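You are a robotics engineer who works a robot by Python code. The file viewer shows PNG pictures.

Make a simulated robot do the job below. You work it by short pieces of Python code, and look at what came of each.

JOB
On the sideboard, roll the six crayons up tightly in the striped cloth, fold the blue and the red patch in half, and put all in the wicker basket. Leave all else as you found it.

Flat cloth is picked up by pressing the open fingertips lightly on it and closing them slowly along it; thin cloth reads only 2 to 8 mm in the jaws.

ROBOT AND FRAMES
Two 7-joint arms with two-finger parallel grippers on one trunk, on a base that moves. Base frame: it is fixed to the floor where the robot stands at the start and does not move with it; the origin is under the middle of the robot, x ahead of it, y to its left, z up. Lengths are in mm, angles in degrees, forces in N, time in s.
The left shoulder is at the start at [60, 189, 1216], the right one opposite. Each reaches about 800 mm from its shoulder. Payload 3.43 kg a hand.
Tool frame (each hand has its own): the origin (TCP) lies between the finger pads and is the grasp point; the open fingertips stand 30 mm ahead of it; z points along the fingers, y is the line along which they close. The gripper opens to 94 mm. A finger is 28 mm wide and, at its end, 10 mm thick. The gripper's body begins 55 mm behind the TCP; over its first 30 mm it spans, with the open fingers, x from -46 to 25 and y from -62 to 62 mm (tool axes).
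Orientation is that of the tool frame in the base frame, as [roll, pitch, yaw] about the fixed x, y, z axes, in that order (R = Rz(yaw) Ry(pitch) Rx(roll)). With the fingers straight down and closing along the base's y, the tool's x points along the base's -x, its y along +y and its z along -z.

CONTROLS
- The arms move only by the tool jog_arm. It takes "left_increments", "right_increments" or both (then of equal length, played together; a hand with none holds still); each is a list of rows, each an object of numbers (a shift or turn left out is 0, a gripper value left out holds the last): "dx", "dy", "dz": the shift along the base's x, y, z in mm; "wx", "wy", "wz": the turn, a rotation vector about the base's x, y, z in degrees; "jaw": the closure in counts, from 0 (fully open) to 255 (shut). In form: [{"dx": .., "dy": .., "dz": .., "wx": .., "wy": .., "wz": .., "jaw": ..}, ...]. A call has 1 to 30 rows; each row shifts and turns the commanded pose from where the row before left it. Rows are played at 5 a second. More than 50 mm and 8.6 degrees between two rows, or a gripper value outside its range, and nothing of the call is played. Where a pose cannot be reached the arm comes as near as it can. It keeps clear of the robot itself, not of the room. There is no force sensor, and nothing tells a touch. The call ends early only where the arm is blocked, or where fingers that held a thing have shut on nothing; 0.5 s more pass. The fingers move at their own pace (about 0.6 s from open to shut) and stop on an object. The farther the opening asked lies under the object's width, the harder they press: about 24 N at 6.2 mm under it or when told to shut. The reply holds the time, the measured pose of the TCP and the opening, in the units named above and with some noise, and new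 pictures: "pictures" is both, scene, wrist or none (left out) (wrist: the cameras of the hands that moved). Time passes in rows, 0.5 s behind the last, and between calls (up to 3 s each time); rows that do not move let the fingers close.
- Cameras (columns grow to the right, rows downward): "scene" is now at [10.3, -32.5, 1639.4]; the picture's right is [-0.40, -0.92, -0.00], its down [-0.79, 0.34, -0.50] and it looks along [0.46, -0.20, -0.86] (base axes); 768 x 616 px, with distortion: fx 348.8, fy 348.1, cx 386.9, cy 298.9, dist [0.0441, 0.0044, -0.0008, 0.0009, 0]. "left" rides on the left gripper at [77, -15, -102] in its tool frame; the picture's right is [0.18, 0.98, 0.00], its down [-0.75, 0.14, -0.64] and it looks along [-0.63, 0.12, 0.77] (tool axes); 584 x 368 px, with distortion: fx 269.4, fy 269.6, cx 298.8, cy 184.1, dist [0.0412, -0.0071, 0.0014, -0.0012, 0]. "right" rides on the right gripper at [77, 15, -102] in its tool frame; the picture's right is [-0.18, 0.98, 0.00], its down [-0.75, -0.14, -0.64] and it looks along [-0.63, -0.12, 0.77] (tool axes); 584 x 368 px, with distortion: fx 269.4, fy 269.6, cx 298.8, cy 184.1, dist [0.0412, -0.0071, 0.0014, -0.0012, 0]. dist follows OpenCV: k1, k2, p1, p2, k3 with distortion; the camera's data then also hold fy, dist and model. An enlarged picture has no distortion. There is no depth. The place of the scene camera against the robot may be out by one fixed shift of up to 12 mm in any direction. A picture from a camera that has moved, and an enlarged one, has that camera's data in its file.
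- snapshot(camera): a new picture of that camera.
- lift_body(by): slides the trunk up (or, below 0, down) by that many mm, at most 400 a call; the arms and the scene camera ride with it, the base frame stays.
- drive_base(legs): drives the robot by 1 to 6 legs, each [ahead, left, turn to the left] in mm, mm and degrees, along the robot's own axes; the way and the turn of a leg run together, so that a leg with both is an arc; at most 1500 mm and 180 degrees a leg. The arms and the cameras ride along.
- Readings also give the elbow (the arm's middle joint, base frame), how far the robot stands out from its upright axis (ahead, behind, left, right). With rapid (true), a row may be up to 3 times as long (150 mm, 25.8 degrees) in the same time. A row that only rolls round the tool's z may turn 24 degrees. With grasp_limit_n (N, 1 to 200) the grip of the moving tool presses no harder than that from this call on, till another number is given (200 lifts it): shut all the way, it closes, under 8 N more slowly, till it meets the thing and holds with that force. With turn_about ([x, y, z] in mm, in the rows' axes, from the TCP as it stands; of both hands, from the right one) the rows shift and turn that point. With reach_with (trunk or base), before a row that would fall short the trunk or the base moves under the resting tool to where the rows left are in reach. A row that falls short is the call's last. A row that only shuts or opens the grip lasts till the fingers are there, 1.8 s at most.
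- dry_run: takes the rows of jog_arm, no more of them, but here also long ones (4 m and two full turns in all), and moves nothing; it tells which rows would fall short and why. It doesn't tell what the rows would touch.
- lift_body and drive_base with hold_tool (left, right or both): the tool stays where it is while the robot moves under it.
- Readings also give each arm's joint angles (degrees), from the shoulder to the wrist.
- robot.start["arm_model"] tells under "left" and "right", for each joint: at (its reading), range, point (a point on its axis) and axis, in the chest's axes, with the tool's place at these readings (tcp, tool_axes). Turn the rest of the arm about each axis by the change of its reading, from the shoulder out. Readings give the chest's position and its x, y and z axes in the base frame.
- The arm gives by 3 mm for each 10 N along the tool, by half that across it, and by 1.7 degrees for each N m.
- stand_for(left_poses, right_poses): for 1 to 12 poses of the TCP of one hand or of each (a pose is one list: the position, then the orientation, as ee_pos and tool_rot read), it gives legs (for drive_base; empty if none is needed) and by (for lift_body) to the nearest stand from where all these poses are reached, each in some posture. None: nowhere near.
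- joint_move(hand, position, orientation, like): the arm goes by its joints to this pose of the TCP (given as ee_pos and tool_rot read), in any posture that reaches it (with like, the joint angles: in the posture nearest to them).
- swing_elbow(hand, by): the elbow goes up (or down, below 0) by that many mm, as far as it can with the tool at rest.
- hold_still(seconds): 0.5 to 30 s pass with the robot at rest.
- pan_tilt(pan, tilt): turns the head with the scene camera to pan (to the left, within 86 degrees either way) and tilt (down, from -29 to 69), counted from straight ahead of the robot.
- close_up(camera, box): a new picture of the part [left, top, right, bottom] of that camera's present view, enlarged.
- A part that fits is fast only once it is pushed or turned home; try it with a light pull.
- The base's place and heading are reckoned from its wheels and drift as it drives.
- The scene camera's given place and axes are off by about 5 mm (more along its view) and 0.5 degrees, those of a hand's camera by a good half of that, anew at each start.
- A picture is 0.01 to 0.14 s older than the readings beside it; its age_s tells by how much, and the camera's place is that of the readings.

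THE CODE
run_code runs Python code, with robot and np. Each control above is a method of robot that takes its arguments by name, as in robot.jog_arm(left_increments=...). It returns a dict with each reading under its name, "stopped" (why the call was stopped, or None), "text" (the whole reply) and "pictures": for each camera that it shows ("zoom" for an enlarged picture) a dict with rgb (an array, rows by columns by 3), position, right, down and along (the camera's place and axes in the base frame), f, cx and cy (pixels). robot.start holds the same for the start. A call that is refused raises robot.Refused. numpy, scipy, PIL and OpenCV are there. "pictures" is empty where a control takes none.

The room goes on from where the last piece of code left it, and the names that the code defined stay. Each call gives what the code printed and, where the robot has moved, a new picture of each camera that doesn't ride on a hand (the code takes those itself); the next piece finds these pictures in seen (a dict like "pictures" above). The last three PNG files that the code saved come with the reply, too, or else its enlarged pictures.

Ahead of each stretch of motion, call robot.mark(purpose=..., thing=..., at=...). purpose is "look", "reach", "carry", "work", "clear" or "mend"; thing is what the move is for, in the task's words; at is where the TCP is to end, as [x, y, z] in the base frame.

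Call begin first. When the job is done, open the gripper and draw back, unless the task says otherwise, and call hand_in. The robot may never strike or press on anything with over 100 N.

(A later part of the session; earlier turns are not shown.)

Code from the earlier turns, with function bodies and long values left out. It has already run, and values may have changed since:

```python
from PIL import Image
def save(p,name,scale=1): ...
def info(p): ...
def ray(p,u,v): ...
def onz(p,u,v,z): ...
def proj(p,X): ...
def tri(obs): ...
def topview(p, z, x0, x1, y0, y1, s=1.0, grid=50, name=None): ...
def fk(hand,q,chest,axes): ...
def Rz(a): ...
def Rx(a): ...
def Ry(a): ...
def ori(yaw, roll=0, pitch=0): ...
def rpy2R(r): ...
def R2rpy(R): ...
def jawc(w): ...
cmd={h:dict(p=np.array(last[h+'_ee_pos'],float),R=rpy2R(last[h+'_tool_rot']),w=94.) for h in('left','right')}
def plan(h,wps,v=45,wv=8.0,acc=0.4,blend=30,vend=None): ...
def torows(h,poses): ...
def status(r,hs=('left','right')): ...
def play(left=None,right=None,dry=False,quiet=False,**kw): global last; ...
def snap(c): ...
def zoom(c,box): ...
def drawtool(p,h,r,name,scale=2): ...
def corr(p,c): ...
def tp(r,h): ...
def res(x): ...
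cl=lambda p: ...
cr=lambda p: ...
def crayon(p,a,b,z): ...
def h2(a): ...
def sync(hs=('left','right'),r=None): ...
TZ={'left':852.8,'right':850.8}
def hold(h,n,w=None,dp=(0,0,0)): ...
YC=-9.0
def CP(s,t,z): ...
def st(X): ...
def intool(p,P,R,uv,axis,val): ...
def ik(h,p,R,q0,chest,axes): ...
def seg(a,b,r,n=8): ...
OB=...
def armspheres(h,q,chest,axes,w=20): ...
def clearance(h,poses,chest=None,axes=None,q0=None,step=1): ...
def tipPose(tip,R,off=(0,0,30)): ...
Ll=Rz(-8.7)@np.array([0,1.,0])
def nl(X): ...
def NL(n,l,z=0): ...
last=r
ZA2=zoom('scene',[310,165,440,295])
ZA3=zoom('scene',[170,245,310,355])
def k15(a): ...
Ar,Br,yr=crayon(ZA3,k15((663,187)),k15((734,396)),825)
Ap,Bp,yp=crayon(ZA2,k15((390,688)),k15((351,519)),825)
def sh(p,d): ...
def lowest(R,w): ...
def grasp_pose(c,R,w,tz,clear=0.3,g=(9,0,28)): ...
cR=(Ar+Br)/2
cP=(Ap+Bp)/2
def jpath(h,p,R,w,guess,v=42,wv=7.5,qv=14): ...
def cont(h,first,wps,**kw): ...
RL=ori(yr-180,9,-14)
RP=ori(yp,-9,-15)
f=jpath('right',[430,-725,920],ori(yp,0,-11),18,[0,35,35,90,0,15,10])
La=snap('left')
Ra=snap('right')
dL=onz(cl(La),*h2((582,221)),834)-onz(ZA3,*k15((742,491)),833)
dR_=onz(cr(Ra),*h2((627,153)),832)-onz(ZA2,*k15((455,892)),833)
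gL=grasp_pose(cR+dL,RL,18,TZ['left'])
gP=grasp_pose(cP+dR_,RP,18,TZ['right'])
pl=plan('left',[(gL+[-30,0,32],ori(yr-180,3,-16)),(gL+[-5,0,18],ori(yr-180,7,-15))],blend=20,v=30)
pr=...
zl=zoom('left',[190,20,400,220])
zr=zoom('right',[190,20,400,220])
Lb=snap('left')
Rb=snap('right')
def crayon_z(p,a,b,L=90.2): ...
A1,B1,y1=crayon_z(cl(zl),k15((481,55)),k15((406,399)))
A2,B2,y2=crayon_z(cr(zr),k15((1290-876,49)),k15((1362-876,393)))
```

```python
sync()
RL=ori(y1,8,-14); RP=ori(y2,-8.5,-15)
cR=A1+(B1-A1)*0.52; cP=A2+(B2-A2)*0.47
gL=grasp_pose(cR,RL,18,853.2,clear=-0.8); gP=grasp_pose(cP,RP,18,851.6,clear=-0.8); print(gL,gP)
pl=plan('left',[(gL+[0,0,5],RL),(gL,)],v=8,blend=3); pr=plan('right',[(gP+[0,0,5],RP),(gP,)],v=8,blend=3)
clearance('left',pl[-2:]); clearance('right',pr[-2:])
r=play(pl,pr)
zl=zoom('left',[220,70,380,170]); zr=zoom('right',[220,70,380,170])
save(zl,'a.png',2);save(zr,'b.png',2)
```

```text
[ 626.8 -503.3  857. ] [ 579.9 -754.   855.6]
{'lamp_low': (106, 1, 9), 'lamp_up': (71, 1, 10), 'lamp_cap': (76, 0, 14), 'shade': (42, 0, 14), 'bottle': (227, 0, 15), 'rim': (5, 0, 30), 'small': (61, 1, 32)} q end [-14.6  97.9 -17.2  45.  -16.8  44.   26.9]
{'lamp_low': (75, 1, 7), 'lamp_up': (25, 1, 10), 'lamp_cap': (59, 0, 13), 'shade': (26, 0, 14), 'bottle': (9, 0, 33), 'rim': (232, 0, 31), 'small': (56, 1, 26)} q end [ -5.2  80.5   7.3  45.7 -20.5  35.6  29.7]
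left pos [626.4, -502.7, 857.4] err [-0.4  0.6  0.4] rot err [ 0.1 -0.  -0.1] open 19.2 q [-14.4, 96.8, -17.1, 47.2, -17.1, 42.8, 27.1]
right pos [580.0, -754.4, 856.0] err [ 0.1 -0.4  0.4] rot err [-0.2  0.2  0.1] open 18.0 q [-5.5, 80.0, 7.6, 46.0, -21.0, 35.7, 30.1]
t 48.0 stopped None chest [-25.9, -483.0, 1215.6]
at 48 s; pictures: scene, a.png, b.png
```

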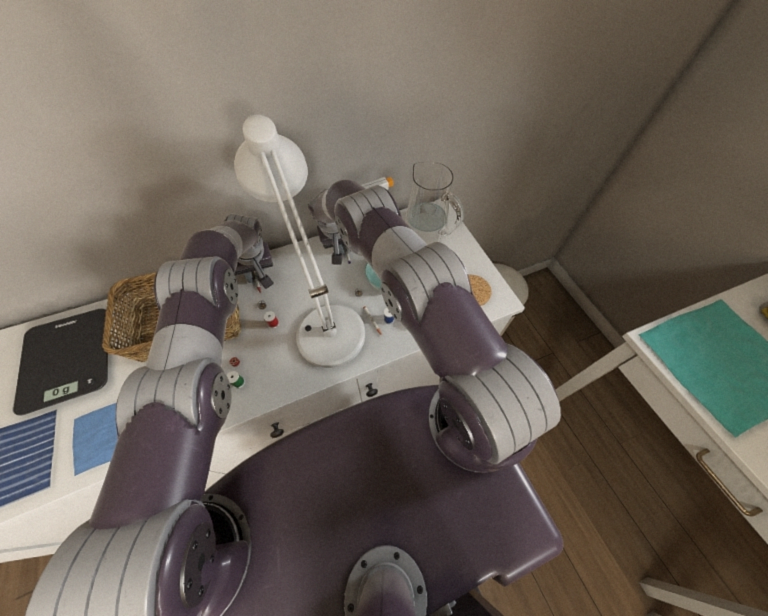

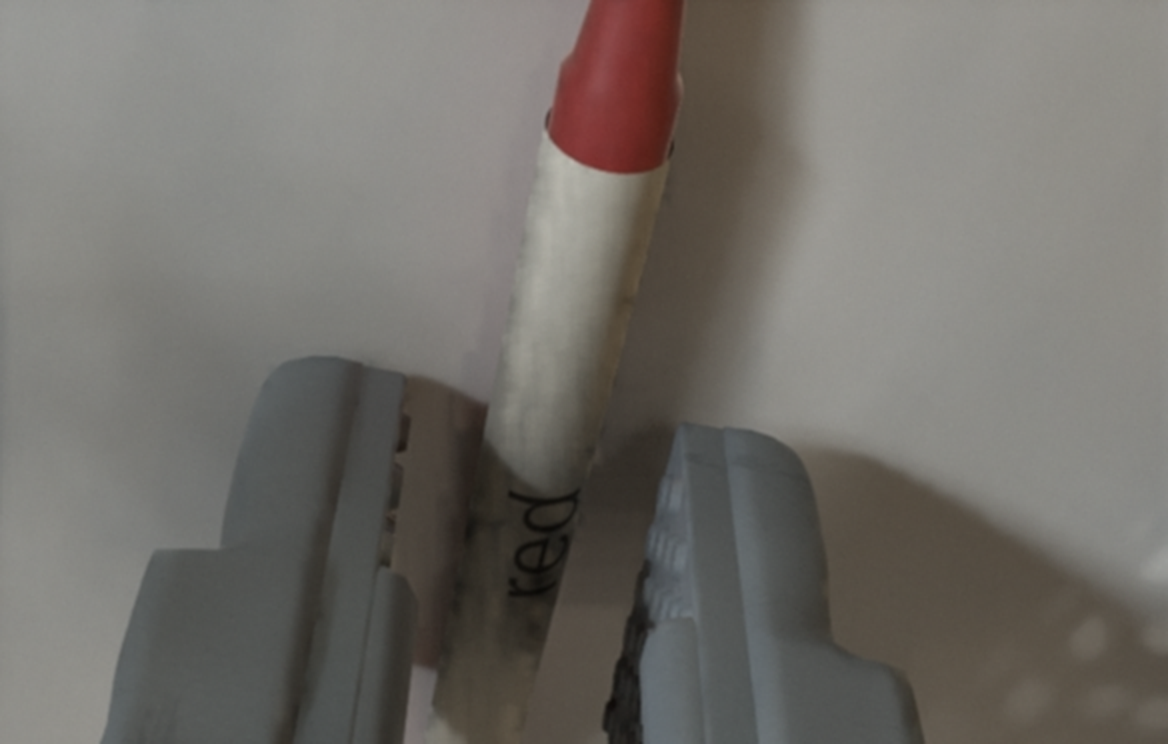

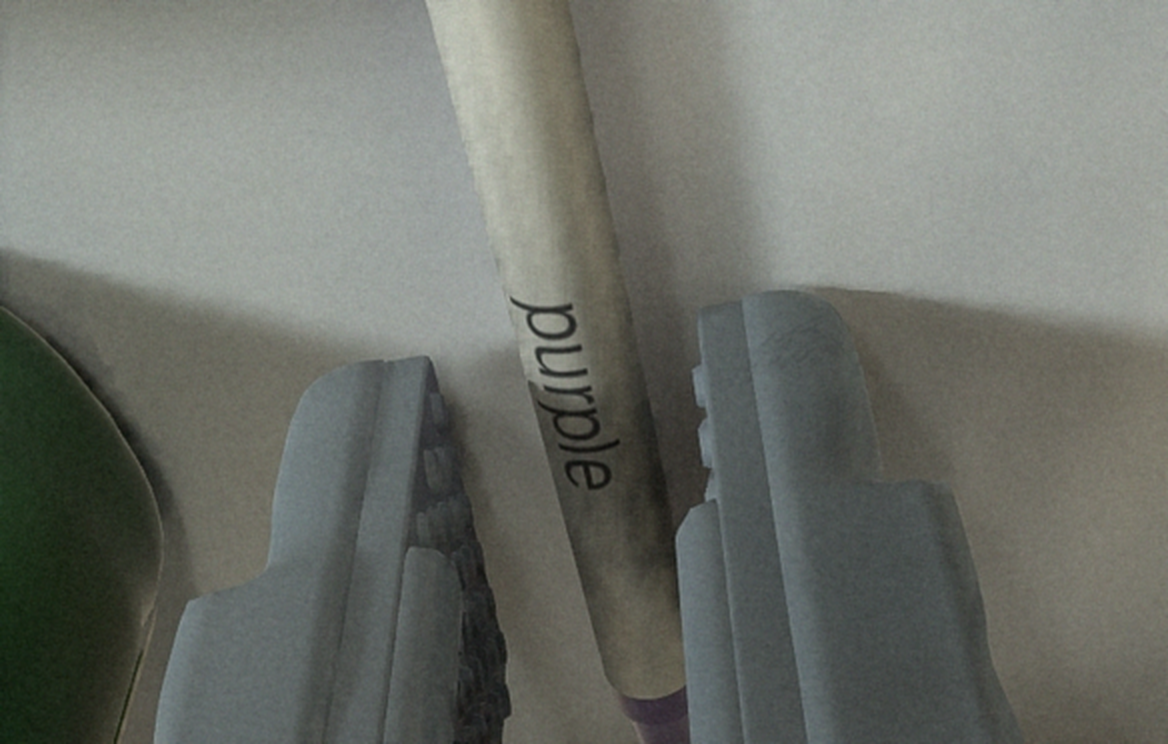

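```python
r=play(hold('left',4,0,dp=(0,0,-0.9)),hold('right',4,0,dp=(0,0.5,-0.9)))
zl=zoom('left',[220,30,380,170]); zr=zoom('right',[220,30,380,170])
Image.fromarray(np.hstack([zl['rgb'],zr['rgb']])).resize((1752,558),Image.LANCZOS).save('a.png')
GL=tp(r,'left');GR=tp(r,'right');zlg,zrg=zl,zr
```

```text
left pos [627.0, -503.0, 856.9] err [0.2 0.3 0.8] rot err [-0.1 -0.1 -0.2] open 6.7 q [-14.4, 97.1, -17.1, 46.8, -17.0, 42.9, 27.0]
right pos [579.0, -753.9, 855.3] err [-0.9 -0.4  0.6] rot err [-0.1  0.3  0.1] open 6.7 q [-5.5, 80.1, 7.6, 46.0, -20.8, 35.8, 30.0]
t 48.9 stopped None chest [-26.2, -482.8, 1215.6]
at 49 s; pictures: scene, a.png
```

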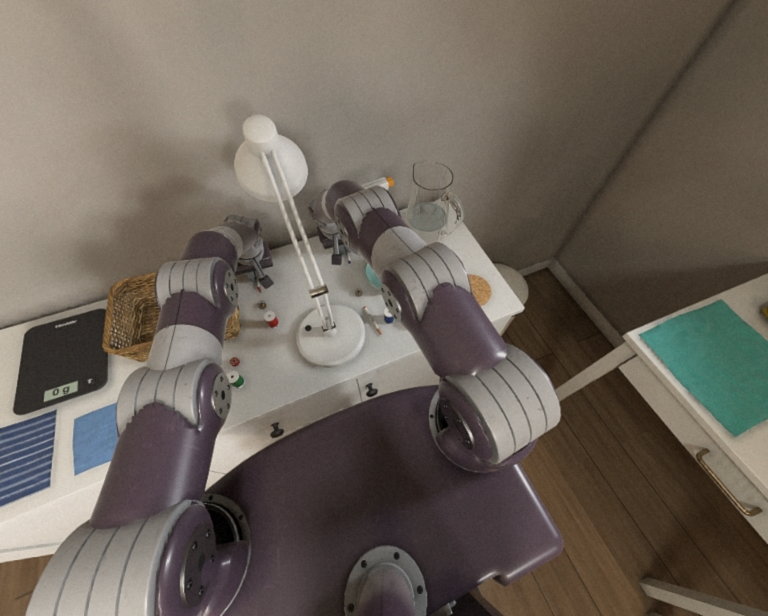

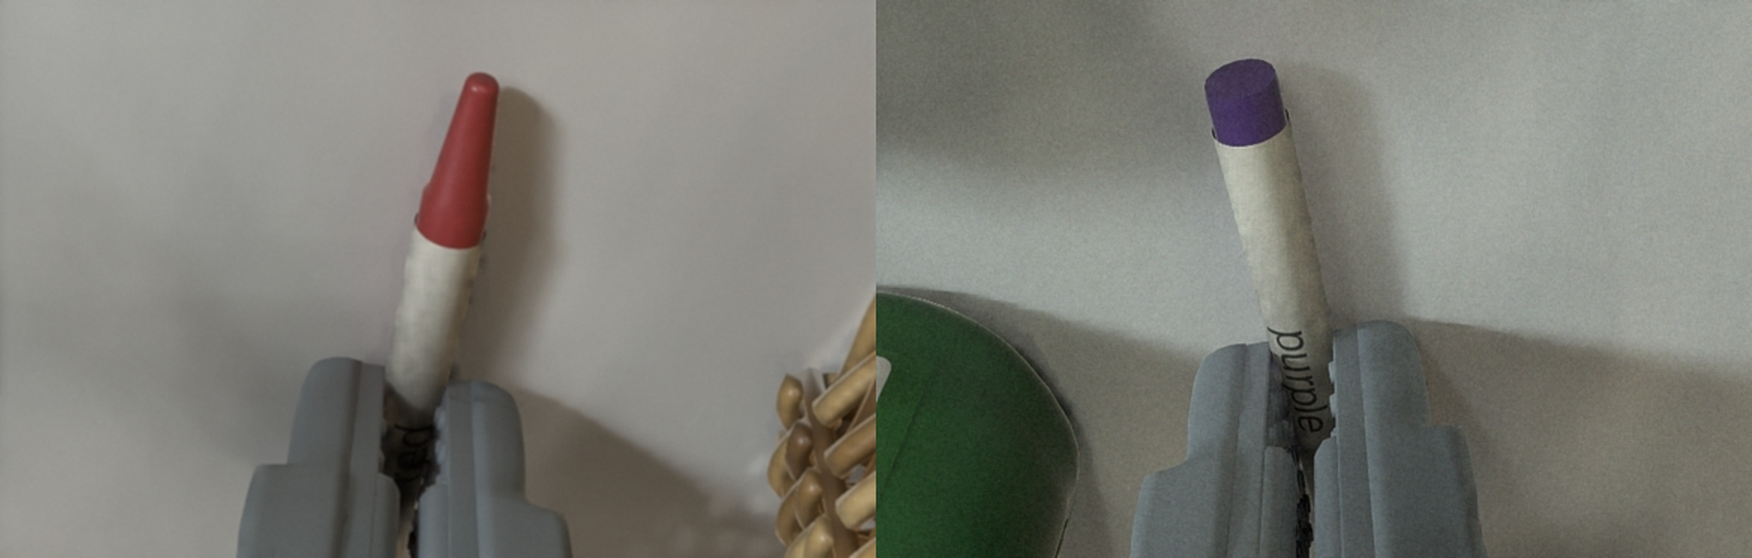

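```python
sync()
gL=cmd['left']['p'].copy(); gP=cmd['right']['p'].copy()
RLp=ori(YC,0,-14)
def crayTCP(c,R,g=(9,0,28)): return np.array(c,float)-R@np.array(g,float)
pl=plan('left',[(gL+[-2,-1,20],ori(y1,7,-15)),(gL+[-30,0,36],ori(y1,3,-15)),([490,-485,935],ori(y1,0,-10)),([420,-400,945],ori(y1,0,-6)),([430,-150,945],ori(YC,0,-6)),(crayTCP(CP(80,-3,885),RLp),RLp),(crayTCP(CP(78,-3,860),RLp),)],blend=20,v=42)
pr=plan('right',[(gP+[-6,3,16],ori(y2,-8.5,-16)),(gP+[-35,11,23],ori(y2,-8,-17)),([490,-722,912],ori(y2,-3,-14)),([410,-735,930],ori(-15,0,-9)),([300,-800,935],ori(-28,0,-12)),([228,-855,935],ori(-34,0,-14))],blend=20,v=35)
clearance('left',pl); clearance('right',pr)
r=play(pl,pr,dry=True)
```

```text
{'lamp_low': (81, 4, 32), 'lamp_up': (72, 0, 10), 'lamp_cap': (70, 0, 14), 'shade': (37, 0, 14), 'bottle': (231, 0, 15), 'rim': (9, 0, 30), 'small': (34, 4, 33)} q end [ 58.4  86.6 -13.6  57.3  17.5  43.5 -70.8]
{'lamp_low': (49, 4, 32), 'lamp_up': (26, 0, 10), 'lamp_cap': (56, 0, 14), 'shade': (22, 0, 14), 'bottle': (16, 0, 20), 'rim': (232, 0, 31), 'small': (28, 4, 33)} q end [ 30.7  -4.7  76.2  96.8 -32.5  -2.7  27.2]
22 rows; every row is in reach
at 49 s; pictures: scene
```

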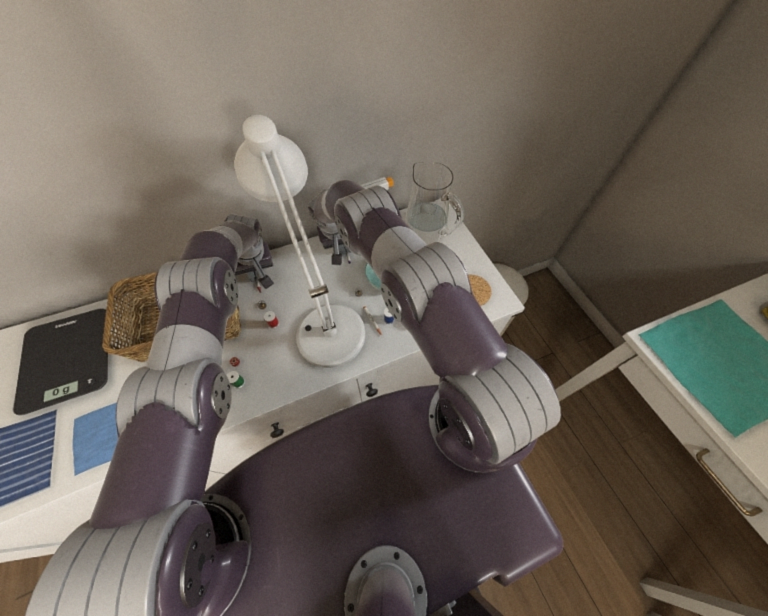

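```python
pl=plan('left',[(gL+[-2,-1,20],ori(y1,7,-15)),(gL+[-30,0,36],ori(y1,3,-15)),([485,-492,935],ori(y1,0,-10)),([400,-430,960],ori(y1,0,-5)),([420,-150,945],ori(YC,0,-6)),(crayTCP(CP(80,-3,885),RLp),RLp),(crayTCP(CP(78,-3,858),RLp),)],blend=20,v=42)
pr=plan('right',[(gP+[-6,3,16],ori(y2,-8.5,-16)),(gP+[-35,11,23],ori(y2,-8,-17)),([490,-722,912],ori(y2,-3,-14)),([410,-735,930],ori(-15,0,-9)),([300,-800,935],ori(-30,0,-9)),([222,-855,935],ori(-40,0,-12))],blend=20,v=35)
clearance('left',pl,step=2); clearance('right',pr,step=2)
robot.mark(purpose='carry',thing='red crayon to the striped cloth',at=crayTCP(CP(78,-3,838),RLp).tolist())
r=play(pl,pr)
zl=zoom('left',[190,0,400,200]); save(zl,'a.png',2)
zr=zoom('right',[220,30,380,170]); Image.fromarray(np.hstack([zr['rgb'],zrg['rgb']])).save('b.png')
```

```text
{'lamp_low': (72, 4, 32), 'lamp_up': (68, 4, 15), 'lamp_cap': (70, 0, 14), 'shade': (36, 0, 14), 'bottle': (231, 0, 15), 'rim': (10, 0, 30), 'small': (34, 4, 36)} q end [ 58.4  85.4 -10.5  55.5  17.5  43.5 -70.8]
{'lamp_low': (49, 4, 32), 'lamp_up': (26, 0, 10), 'lamp_cap': (56, 0, 14), 'shade': (22, 0, 14), 'bottle': (16, 0, 20), 'rim': (232, 0, 31), 'small': (28, 4, 33)} q end [ 30.4  -4.5  75.7  96.7 -26.8   0.1  27.7]
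left pos [465.0, 107.9, 886.8] err [-0.3  0.3 -0.5] rot err [ 0.1 -0.   0. ] open 6.7 q [58.4, 84.6, -8.3, 53.8, 17.4, 43.7, -70.6]
right pos [222.8, -854.9, 934.8] err [ 0.8  0.1 -0.2] rot err [-0.1 -0.1 -0.2] open 6.7 q [30.0, -4.9, 76.1, 96.3, -34.9, 0.4, 36.4]
t 54.4 stopped None chest [-27.8, -480.9, 1215.5]
at 54 s; pictures: scene, a.png, b.png
```

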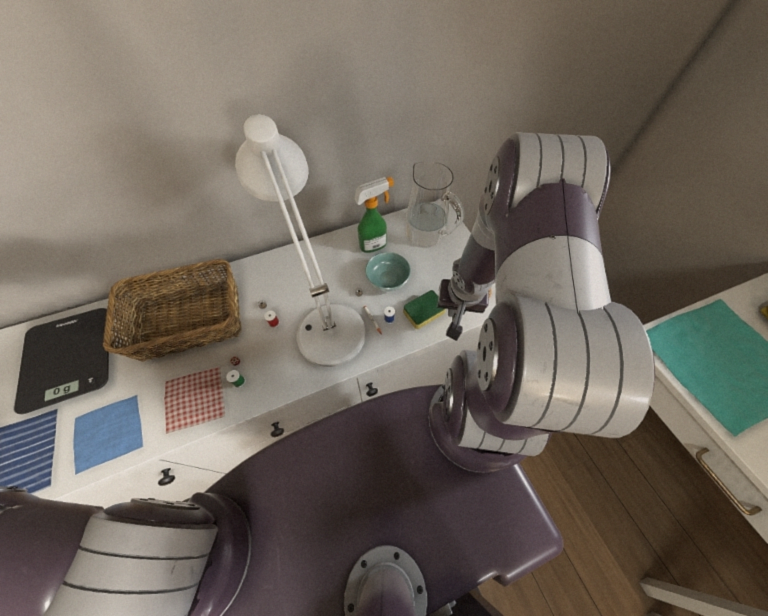

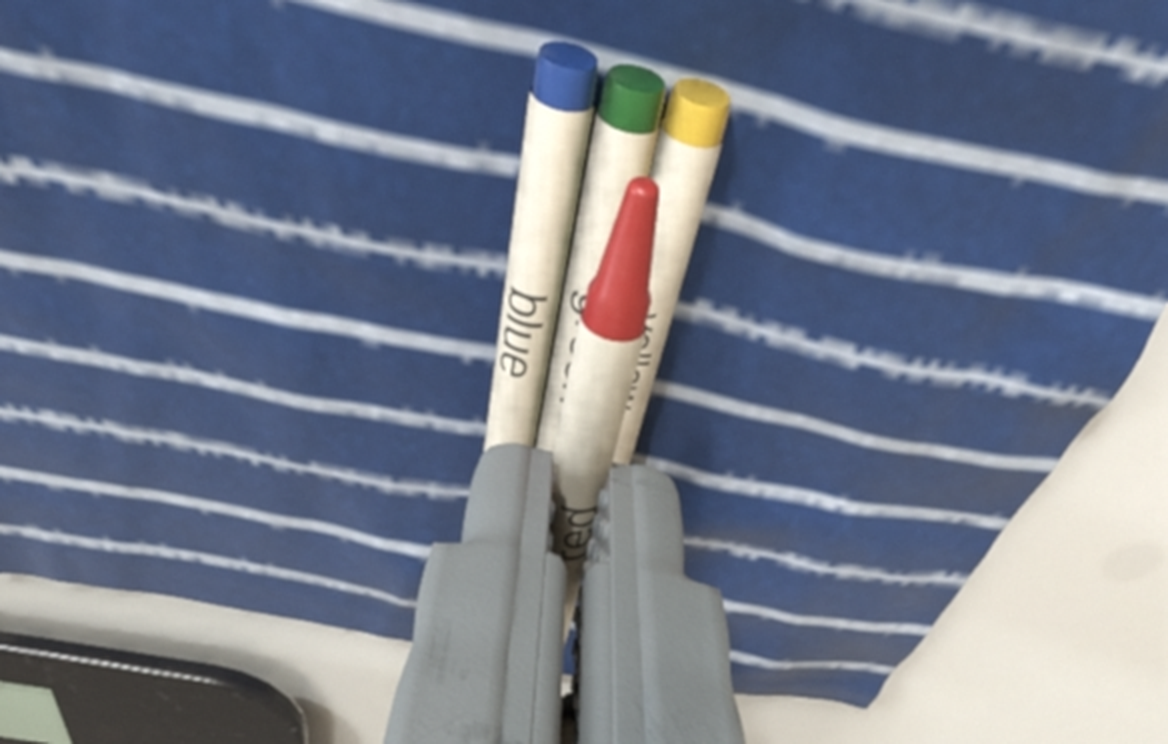

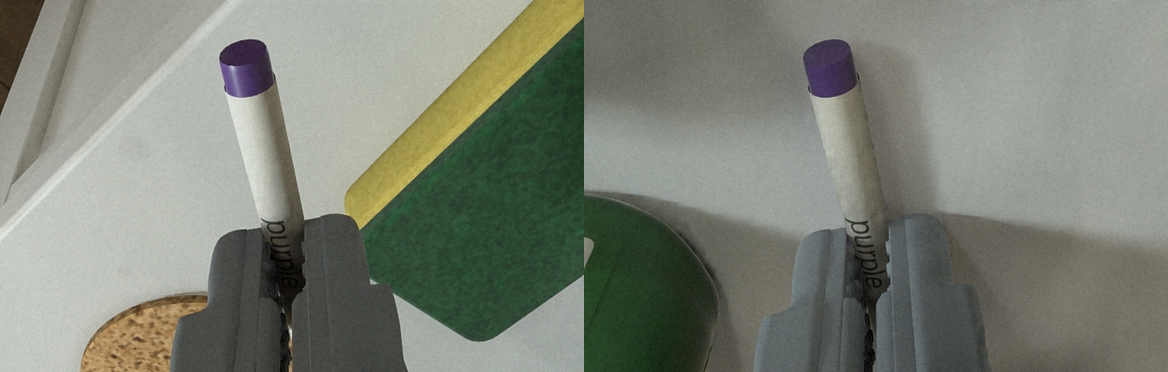

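```python
p=cl(zl); T=st(last['left_ee_pos']); print('tcp',T)
for z in (828,830.5,833):
    print(z,'blue',[st(onz(p,*h2(q),z)) for q in [(565,57),(529,96),(594,108),(486,445),(534,445)]])
    print(z,'green/yellow',[st(onz(p,*h2(q),z)) for q in [(633,79),(700,93),(660,128),(722,146),(632,460)]])
print('red',[st(onz(p,*h2(q),857)) for q in [(643,185),(583,325),(645,335),(555,470),(611,478)]])
```

```text
tcp [ 77.8  -1.4 886.8]
828 blue [array([ 88.5, -48.2, 828. ]), array([ 92.4, -42.7, 828. ]), array([ 83.8, -43. , 828. ]), array([ 92.2,  16.7, 828. ]), array([ 83.9,  14.8, 828. ])]
828 green/yellow [array([ 79.6, -47.5, 828. ]), array([ 70.8, -47.6, 828. ]), array([ 74.8, -42.3, 828. ]), array([ 66.1, -41.7, 828. ]), array([ 66.4,  14.2, 828. ])]
830.5 blue [array([ 88.5, -49.3, 830.5]), array([ 92.3, -43.8, 830.5]), array([ 83.9, -44.1, 830.5]), array([ 92.2,  14.5, 830.5]), array([ 84. ,  12.6, 830.5])]
830.5 green/yellow [array([ 79.7, -48.5, 830.5]), array([ 71.1, -48.6, 830.5]), array([ 75. , -43.4, 830.5]), array([ 66.5, -42.9, 830.5]), array([ 66.8,  12.1, 830.5])]
833 blue [array([ 88.5, -50.3, 833. ]), array([ 92.2, -44.9, 833. ]), array([ 84. , -45.2, 833. ]), array([ 92.1,  12.3, 833. ]), array([ 84.1,  10.5, 833. ])]
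833 green/yellow [array([ 79.9, -49.5, 833. ]), array([ 71.4, -49.6, 833. ]), array([ 75.3, -44.5, 833. ]), array([ 66.9, -44. , 833. ]), array([ 67.2,  10. , 833. ])]
red [array([ 78. , -49.1, 857. ]), array([ 81.4, -30.5, 857. ]), array([ 73.6, -30.7, 857. ]), array([ 81.3,  -6.4, 857. ]), array([ 73.2,  -6.7, 857. ])]
at 54 s; pictures: none, as the robot has not moved
```

```python
sync(['left'])
r=play(plan('left',[(CP(75.6,-1.0,871.5),)],v=8))
zl2=zoom('left',[190,0,400,200]); save(zl2,'a.png',2)
```

```text
left pos [465.2, 110.4, 871.3] err [-0.5  0.4 -0.2] rot err [-0.1  0.  -0. ] open 6.7 q [58.6, 87.8, -8.6, 50.3, 17.3, 44.3, -70.6]
t 55.6 stopped None chest [-27.9, -480.8, 1215.5]
at 56 s; pictures: scene, a.png
```

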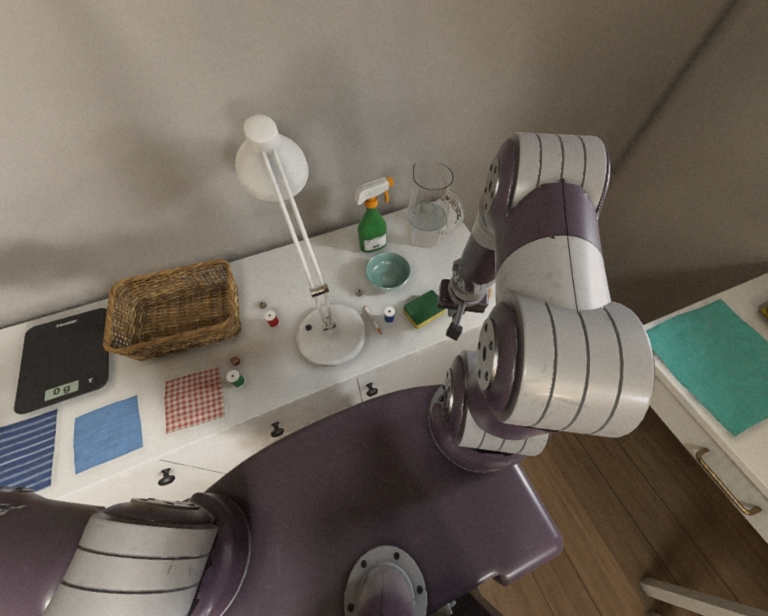

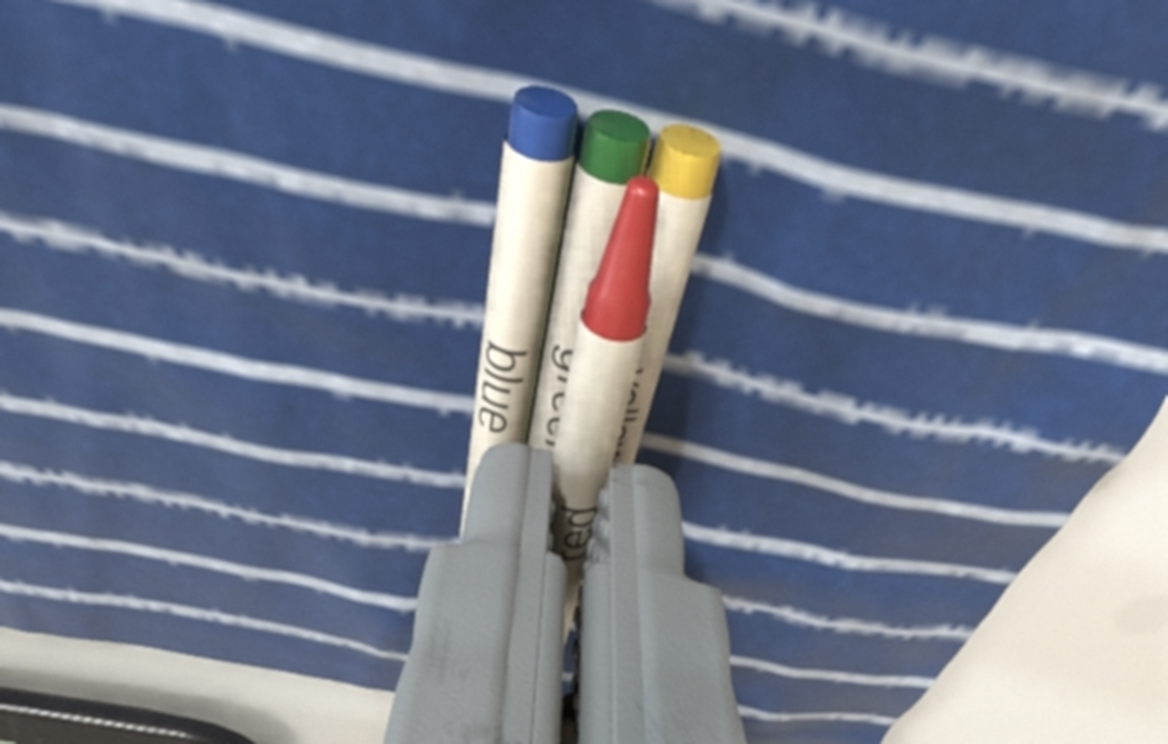

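```python
for a,b in [((565,57),(545,102)),((633,79),(617,125)),((700,93),(688,141))]:
    X,e=tri([(cl(zl),*h2(a)),(cl(zl2),*h2(b))]); print(st(X),e)
print([st(onz(cl(zl2),*h2(q),830.5)) for q in [(504,141),(574,156),(712,196),(632,460)]], st(onz(cl(zl2),*h2((614,330)),841.5)))
r=play(hold('left',1,dp=(0,0,-1.3))+hold('left',1,dp=(0,0,-2.6)))
r=play(hold('left',2,14))
zl3=zoom('left',[190,0,400,200]); save(zl3,'a.png',2)
```

```text
[ 88.4 -31.8 788.2] [0.17499843206055643, 0.1749984320605384]
[ 77.1 -31.9 790.7] [0.17577943313132494, 0.17577943313128247]
[ 66.7 -34.7 797. ] [0.2091889990524094, 0.20918899905253185]
[array([ 91.7, -45.6, 830.5]), array([ 83.4, -45.6, 830.5]), array([ 66.1, -44.3, 830.5]), array([ 66.9,  -1.5, 830.5])] [ 75.2 -30.9 841.5]
left pos [465.0, 109.7, 868.9] err [-0.7 -0.3  0. ] rot err [0. 0. 0.] open 6.7 q [58.6, 88.1, -8.5, 50.2, 17.4, 44.0, -70.7]
t 56.5 stopped None chest [-27.8, -480.8, 1215.5]
left pos [465.5, 109.8, 869.4] err [-0.2 -0.2  0.5] rot err [-0.1  0.  -0. ] open 13.7 q [58.5, 88.2, -8.6, 49.9, 17.2, 44.3, -70.5]
t 57.2 stopped None chest [-27.9, -480.8, 1215.5]
at 58 s; pictures: scene, a.png
```

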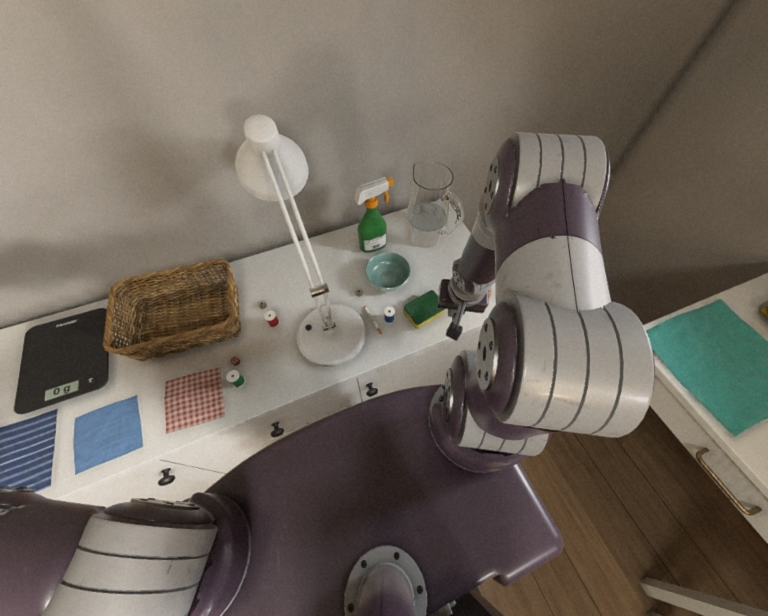

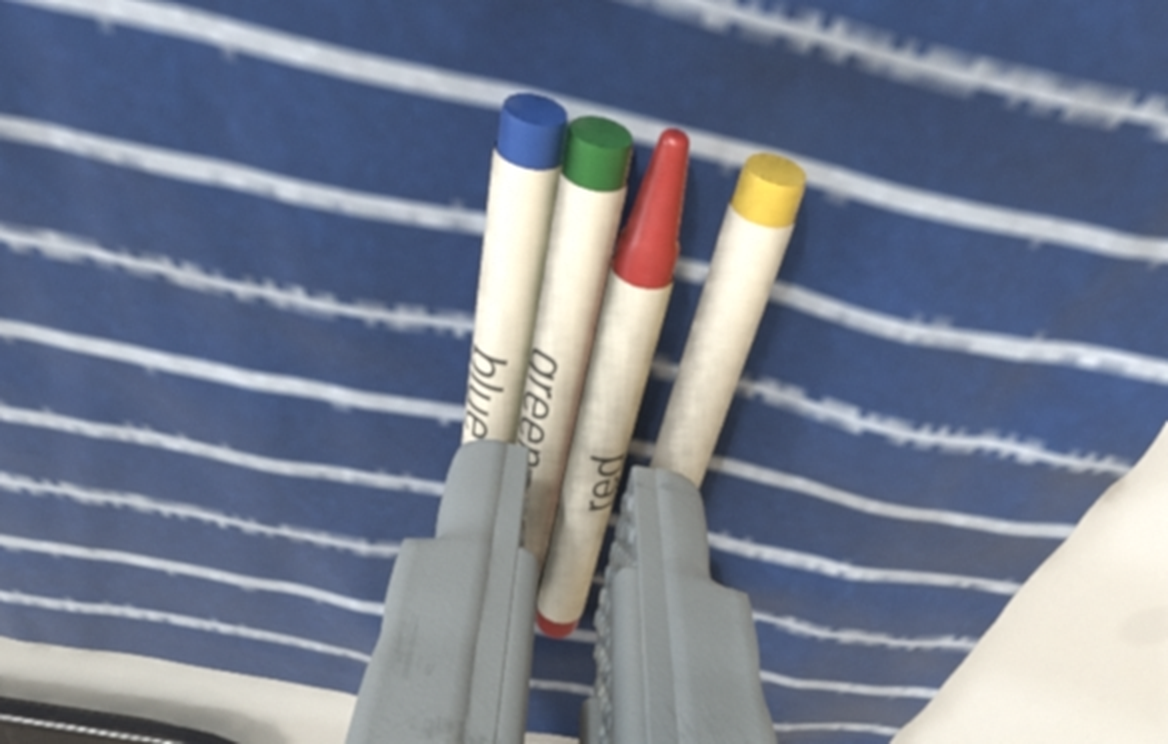

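```python
sync()
def RF(x,y,z):
    c=np.array(last['chest position']); A=np.array(last['chest axes']); h=np.degrees(np.arctan2(A[0][1],A[0][0]))
    return np.array([c[0],c[1],0])+Rz(h)@np.array([x,y,0])+[0,0,z]
pl=plan('left',[(cmd['left']['p']+[-5,0,45],None,14),(RF(320,500,965),ori(-70,0,-12),70)],blend=25)
clearance('left',pl,step=2)
play(pl,dry=True)
# right arm clearance during the drive
q=np.array(last['right_joint angles'])
for d in (0,100,200,250,300,390):
    S=armspheres('right',q,np.array(last['chest position'])+Ll*d,last['chest axes'])
    print(d,{n:round(min(np.linalg.norm(a-b)-ra-rb for a,ra in S for b,rb in O)) for n,O in OB.items()})
print(nl(last['chest position']))
```

```text
{'lamp_low': (329, 0, 0), 'lamp_up': (329, 0, 0), 'lamp_cap': (491, 10, 2), 'shade': (487, 0, 2), 'bottle': (663, 0, 0), 'rim': (173, 10, 36), 'small': (438, 10, 33)} q end [  55.2   48.6    3.6  100.2   19.1   34.4 -132.9]
11 rows; every row is in reach
0 {'lamp_low': 210, 'lamp_up': 210, 'lamp_cap': 347, 'shade': 325, 'bottle': 268, 'rim': 452, 'small': 117}
100 {'lamp_low': 119, 'lamp_up': 119, 'lamp_cap': 298, 'shade': 273, 'bottle': 269, 'rim': 366, 'small': 69}
200 {'lamp_low': 36, 'lamp_up': 46, 'lamp_cap': 271, 'shade': 244, 'bottle': 296, 'rim': 286, 'small': 99}
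250 {'lamp_low': 11, 'lamp_up': 31, 'lamp_cap': 268, 'shade': 239, 'bottle': 319, 'rim': 247, 'small': 129}
300 {'lamp_low': 32, 'lamp_up': 40, 'lamp_cap': 271, 'shade': 243, 'bottle': 345, 'rim': 212, 'small': 168}
390 {'lamp_low': 79, 'lamp_up': 94, 'lamp_cap': 294, 'shade': 269, 'bottle': 394, 'rim': 163, 'small': 161}
[  45.1 -479.5]
at 58 s; pictures: scene
```

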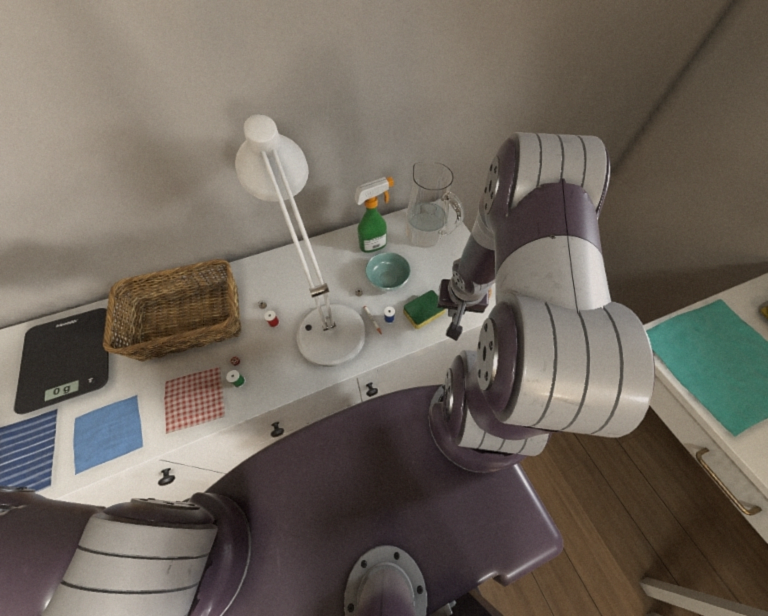

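```python
def swingJ1(h,deg):
    sh_=fk(h,last[h+'_joint angles'],last['chest position'],last['chest axes'])[0][1]; sh_[2]=0
    n=int(np.ceil(abs(deg)/5))+1
    return [(sh_+Rz(deg*s)@(cmd[h]['p']-sh_),Rz(deg*s)@cmd[h]['R'],cmd[h]['w']) for s in (0.5-0.5*np.cos(np.pi*np.arange(1,n+1)/n))]
pr=swingJ1('right',-17)
robot.mark(purpose='carry',thing='purple crayon to the striped cloth',at=CP(97,-3,866).tolist())
r=play(pl,pr)
q=np.array(last['right_joint angles'])
cl_=[]
for d in range(0,400,25):
    S=armspheres('right',q,np.array(last['chest position'])+Ll*d,last['chest axes'])
    cl_.append(min(np.linalg.norm(a-b)-ra-rb for O in OB.values() for a,ra in S for b,rb in O))
print(min(cl_))
assert min(cl_)>40
r=robot.drive_base(legs=[[0,400,0]]); last=r; print(r['text']); sync()
```

```text
left pos [363.7, -34.8, 965.7] err [-0.9  0.6  0.7] rot err [-0.2 -0.1 -0.1] open 70.6 q [55.7, 47.7, 5.8, 98.4, 19.1, 35.1, -133.4]
right pos [159.5, -912.5, 934.1] err [-0.7 -1.2 -0.6] rot err [ 0.1 -0.1  0. ] open 6.7 q [47.4, -4.5, 75.9, 96.4, -34.3, 0.1, 35.4]
t 60.5 stopped None chest [-28.3, -481.2, 1215.5]
58.79995436042567
t: 63.4
left_ee_pos: [415.6, 353.6, 965.0]
left_tool_rot: [180.0, 12.3, 110.6]
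left_opening: 70.6
left_joint angles: [55.7, 47.8, 5.7, 98.4, 19.1, 35.2, -133.4]
left_elbow: [293.1, 275.9, 1389.1]
right_ee_pos: [220.5, -525.8, 935.0]
right_tool_rot: [179.9, 12.1, 123.4]
right_opening: 6.7
right_joint angles: [47.4, -4.7, 75.9, 96.6, -34.3, 0.1, 35.4]
right_elbow: [144.1, -415.9, 1391.9]
trunk travel left (down, up): [-788.0, 202.0]
robot x, y, heading: [30.4, -102.5, -8.3]
stands out: [380.0, 230.0, 610.0, 440.0]
chest position: [28.5, -96.9, 1215.6]
chest axes: [[0.9899, -0.1421, -0.0008], [0.1421, 0.9899, -0.0015], [0.001, 0.0014, 1.0]]
head pan, tilt: [-23.3, 59.6]
at 63 s; pictures: scene
```

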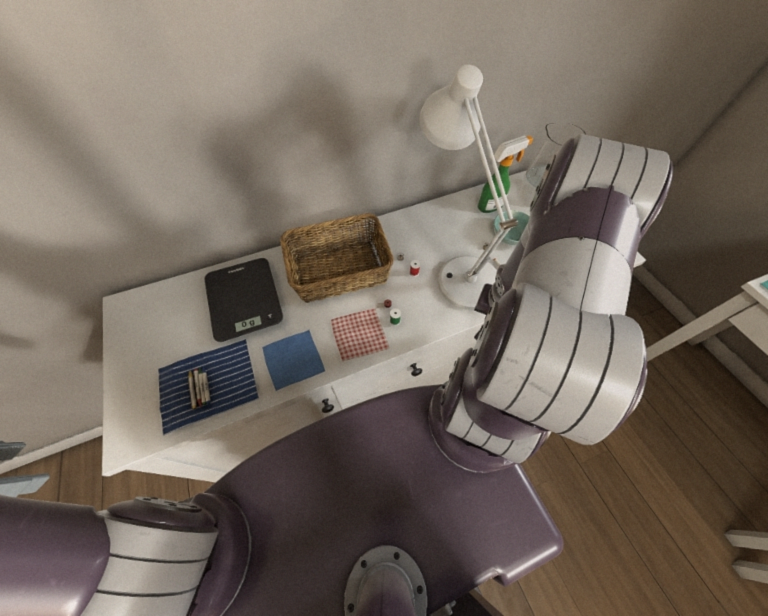

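```python
RPp=ori(YC,0,-15)
f=jpath('right',crayTCP(CP(115,-3,890),RPp),RPp,0,[-50,70,10,55,-20,40,60])
pr=cont('right',f,[(crayTCP(CP(97.5,-3,852),RPp),)],v=25)
clearance('right',pr); print(np.array([p[0] for p in pr]))
r=play(right=pr,dry=True)
```

```text
right q1 [-55.   61.3  14.4  62.8 -21.8  34.8  73.2] e 0.0
{'lamp_low': (27, 4, 20), 'lamp_up': (52, 4, 21), 'lamp_cap': (203, 7, 15), 'shade': (180, 8, 21), 'bottle': (328, 6, 20), 'rim': (-14, 9, 36), 'small': (66, 8, 33)} q end [-56.1  63.7  33.   34.8 -18.9  41.6  70.4]
[[ 234.5 -525.7  936.3]
 [ 252.1 -524.5  937.7]
 [ 272.9 -521.4  939.2]
 [ 296.8 -515.6  940.6]
 [ 323.2 -506.5  941.9]
 [ 351.4 -493.2  943. ]
 [ 380.7 -475.3  943.8]
 [ 410.1 -452.4  944.2]
 [ 438.4 -424.2  944.3]
 [ 464.5 -391.   943.9]
 [ 487.4 -353.2  943. ]
 [ 506.1 -311.6  941.8]
 [ 519.9 -267.2  940.1]
 [ 528.5 -221.1  938.1]
 [ 531.6 -174.6  935.8]
 [ 529.7 -129.   933.3]
 [ 523.2  -85.5  930.7]
 [ 513.   -45.1  928.1]
 [ 500.3   -8.7  925.6]
 [ 486.2   23.1  923.3]
 [ 472.    49.8  921.2]
 [ 459.    71.2  919.4]
 [ 459.4   74.   913. ]
 [ 460.4   79.8  900.4]
 [ 461.3   85.6  887.7]
 [ 461.7   88.4  881.4]]
26 rows; every row is in reach
at 63 s; pictures: scene
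```

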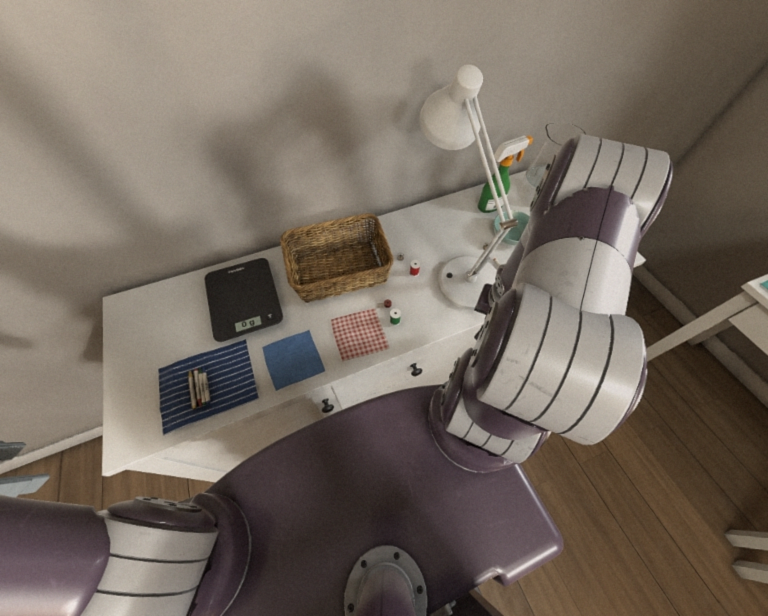

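```python
pr=plan('right',[([270,-440,935],ori(-42,0,-5)),([370,-220,935],ori(-20,0,-6)),(crayTCP(CP(112,-3,885),RPp),RPp),(crayTCP(CP(97.5,-3,852),RPp),)],blend=30)
clearance('right',pr)
r=play(right=pr,dry=True)
r=play(right=pr)
zr=zoom('right',[190,0,400,200]); save(zr,'a.png',2)
save(zoom('left',[190,60,400,240]),'b.png',2)
```

```text
{'lamp_low': (81, 0, 24), 'lamp_up': (93, 0, 18), 'lamp_cap': (292, 2, 15), 'shade': (275, 2, 15), 'bottle': (396, 0, 24), 'rim': (108, 9, 36), 'small': (180, 3, 36)} q end [-56.1  64.1  31.1  36.9 -19.2  40.9  70.8]
17 rows; every row is in reach
right pos [461.6, 88.3, 880.3] err [-0.1 -0.1 -1.1] rot err [-0.1  0.2 -0.2] open 6.7 q [-56.3, 63.6, 33.9, 33.6, -18.7, 42.2, 70.4]
t 67.4 stopped None chest [29.0, -95.8, 1215.5]
at 67 s; pictures: scene, a.png, b.png
```

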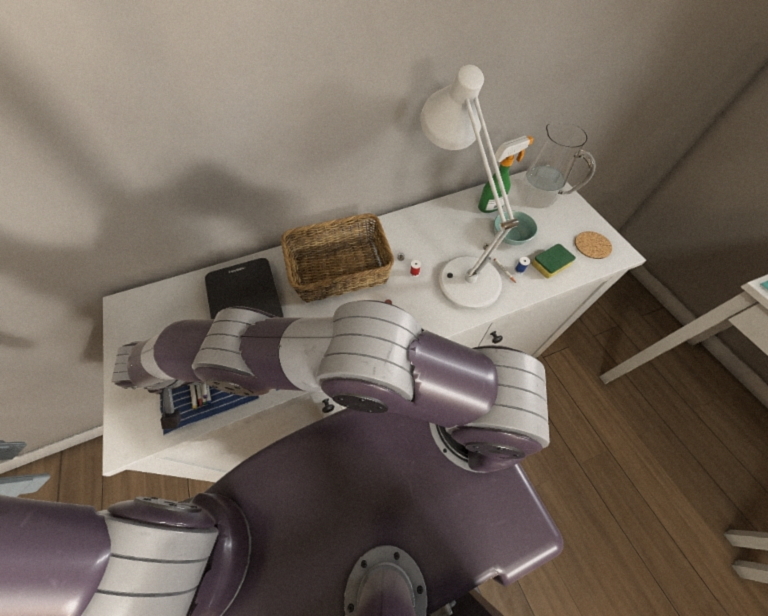

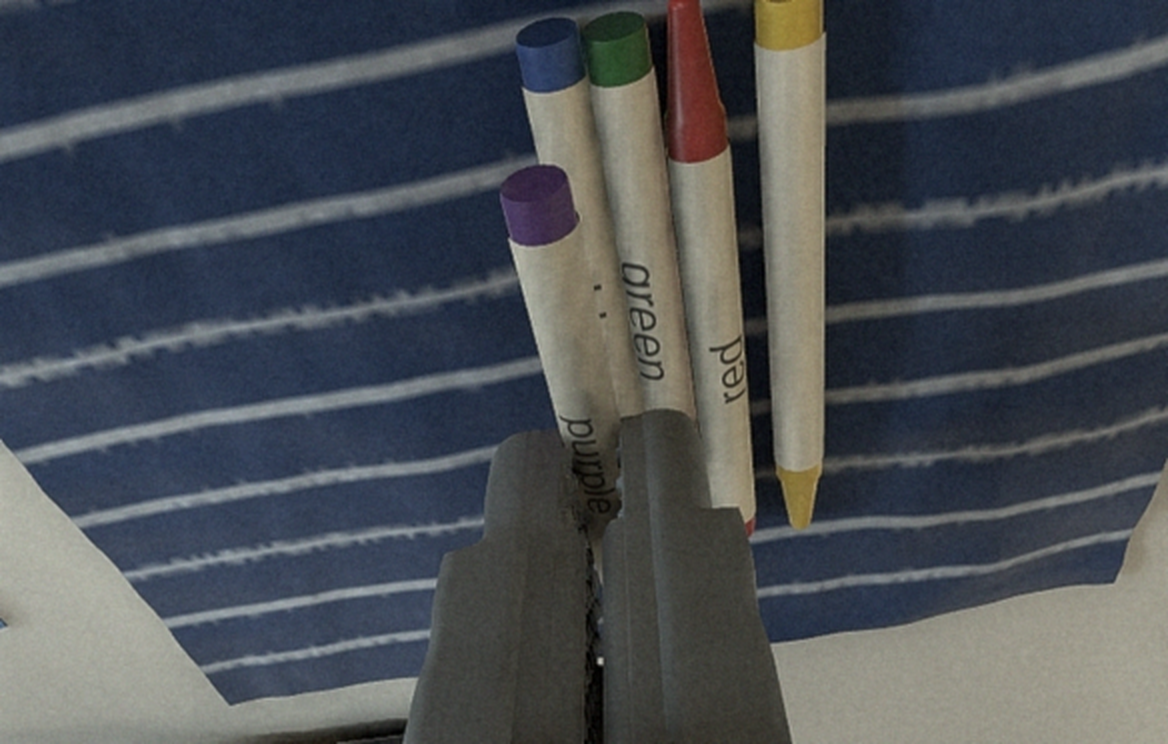

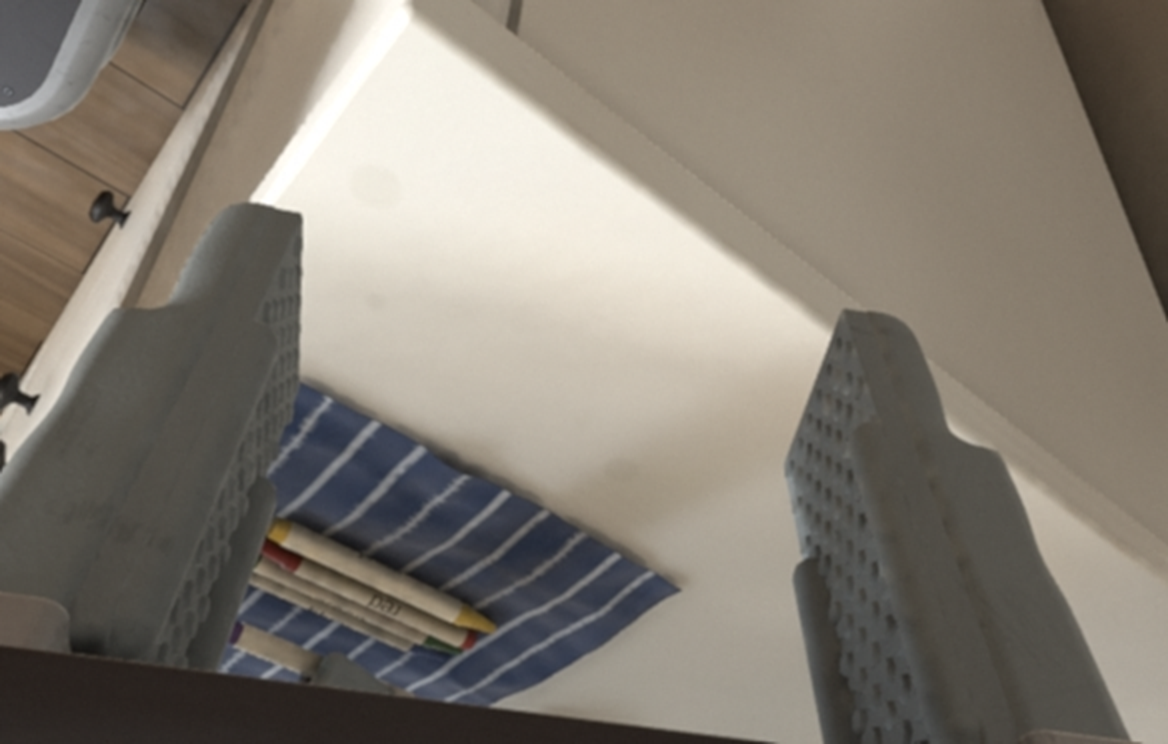

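```python
p=cr(zr); T=st(last['right_ee_pos']); print('tcp',T)
pu=[st(onz(p,*h2(q),851.5)) for q in [(509,238),(580,227),(535,181)]]
for z in (827,829,831):
    print(z,[st(onz(p,*h2(q),z)) for q in [(523,89),(587,80),(655,67),(546,32),(697,412),(755,43),(825,32),(801,526),(230,705),(1116,582)]])
print(pu)
sb=np.mean([st(onz(p,*h2(q),829))[0] for q in [(523,89),(587,80)]]); sp=np.mean([x[0] for x in pu[:2]]); tb=st(onz(p,*h2((546,32)),829))[1]
sync(['right'])
tgt=CP(T[0]+(sb+9.0-sp),T[1]+(tb-pu[2][1]),867.0); print(st(tgt))
r=play(right=plan('right',[(tgt+[0,0,4],),(tgt,)],v=8,blend=3))
r=play(right=hold('right',2,14))
zr=zoom('right',[190,0,400,200]); save(zr,'a.png',2)
```

```text
tcp [ 97.7  -1.6 880.3]
827 [array([ 99. , -43.6, 827. ]), array([ 91. , -43.1, 827. ]), array([ 82.5, -42.9, 827. ]), array([ 94.8, -49.3, 827. ]), array([ 82.8,  11.4, 827. ]), array([ 70.2, -43.2, 827. ]), array([ 61.8, -42.7, 827. ]), array([ 66.2,  42.7, 827. ]), array([195.9,  72.3, 827. ]), array([  2.3,  74. , 827. ])]
829 [array([ 98.8, -44.5, 829. ]), array([ 90.9, -44. , 829. ]), array([ 82.5, -43.8, 829. ]), array([ 94.6, -50.1, 829. ]), array([ 82.8,   9.7, 829. ]), array([ 70.4, -44.1, 829. ]), array([ 62.1, -43.6, 829. ]), array([ 66.5,  40.5, 829. ]), array([194.3,  69.7, 829. ]), array([  3.5,  71.3, 829. ])]
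831 [array([ 98.6, -45.4, 831. ]), array([ 90.8, -44.8, 831. ]), array([ 82.6, -44.7, 831. ]), array([ 94.5, -50.9, 831. ]), array([ 82.8,   8.1, 831. ]), array([ 70.6, -45. , 831. ]), array([ 62.5, -44.5, 831. ]), array([ 66.7,  38.4, 831. ]), array([192.6,  67.1, 831. ]), array([  4.8,  68.7, 831. ])]
[array([101.8, -39. , 851.5]), array([ 93.6, -38.6, 851.5]), array([ 97.4, -44.8, 851.5])]
[103.8  -7.  867. ]
right pos [455.8, 82.9, 866.8] err [ 0.4 -0.1 -0.2] rot err [ 0.1 -0.   0.1] open 6.7 q [-56.3, 63.5, 35.6, 34.2, -19.6, 40.0, 71.6]
t 68.6 stopped None chest [29.0, -95.7, 1215.5]
right pos [456.2, 82.9, 866.8] err [ 0.8 -0.1 -0.2] rot err [0.  0.  0.1] open 13.7 q [-56.3, 63.8, 35.4, 34.1, -19.4, 40.2, 71.4]
t 69.3 stopped None chest [29.0, -95.8, 1215.5]
at 69 s; pictures: scene, a.png
```

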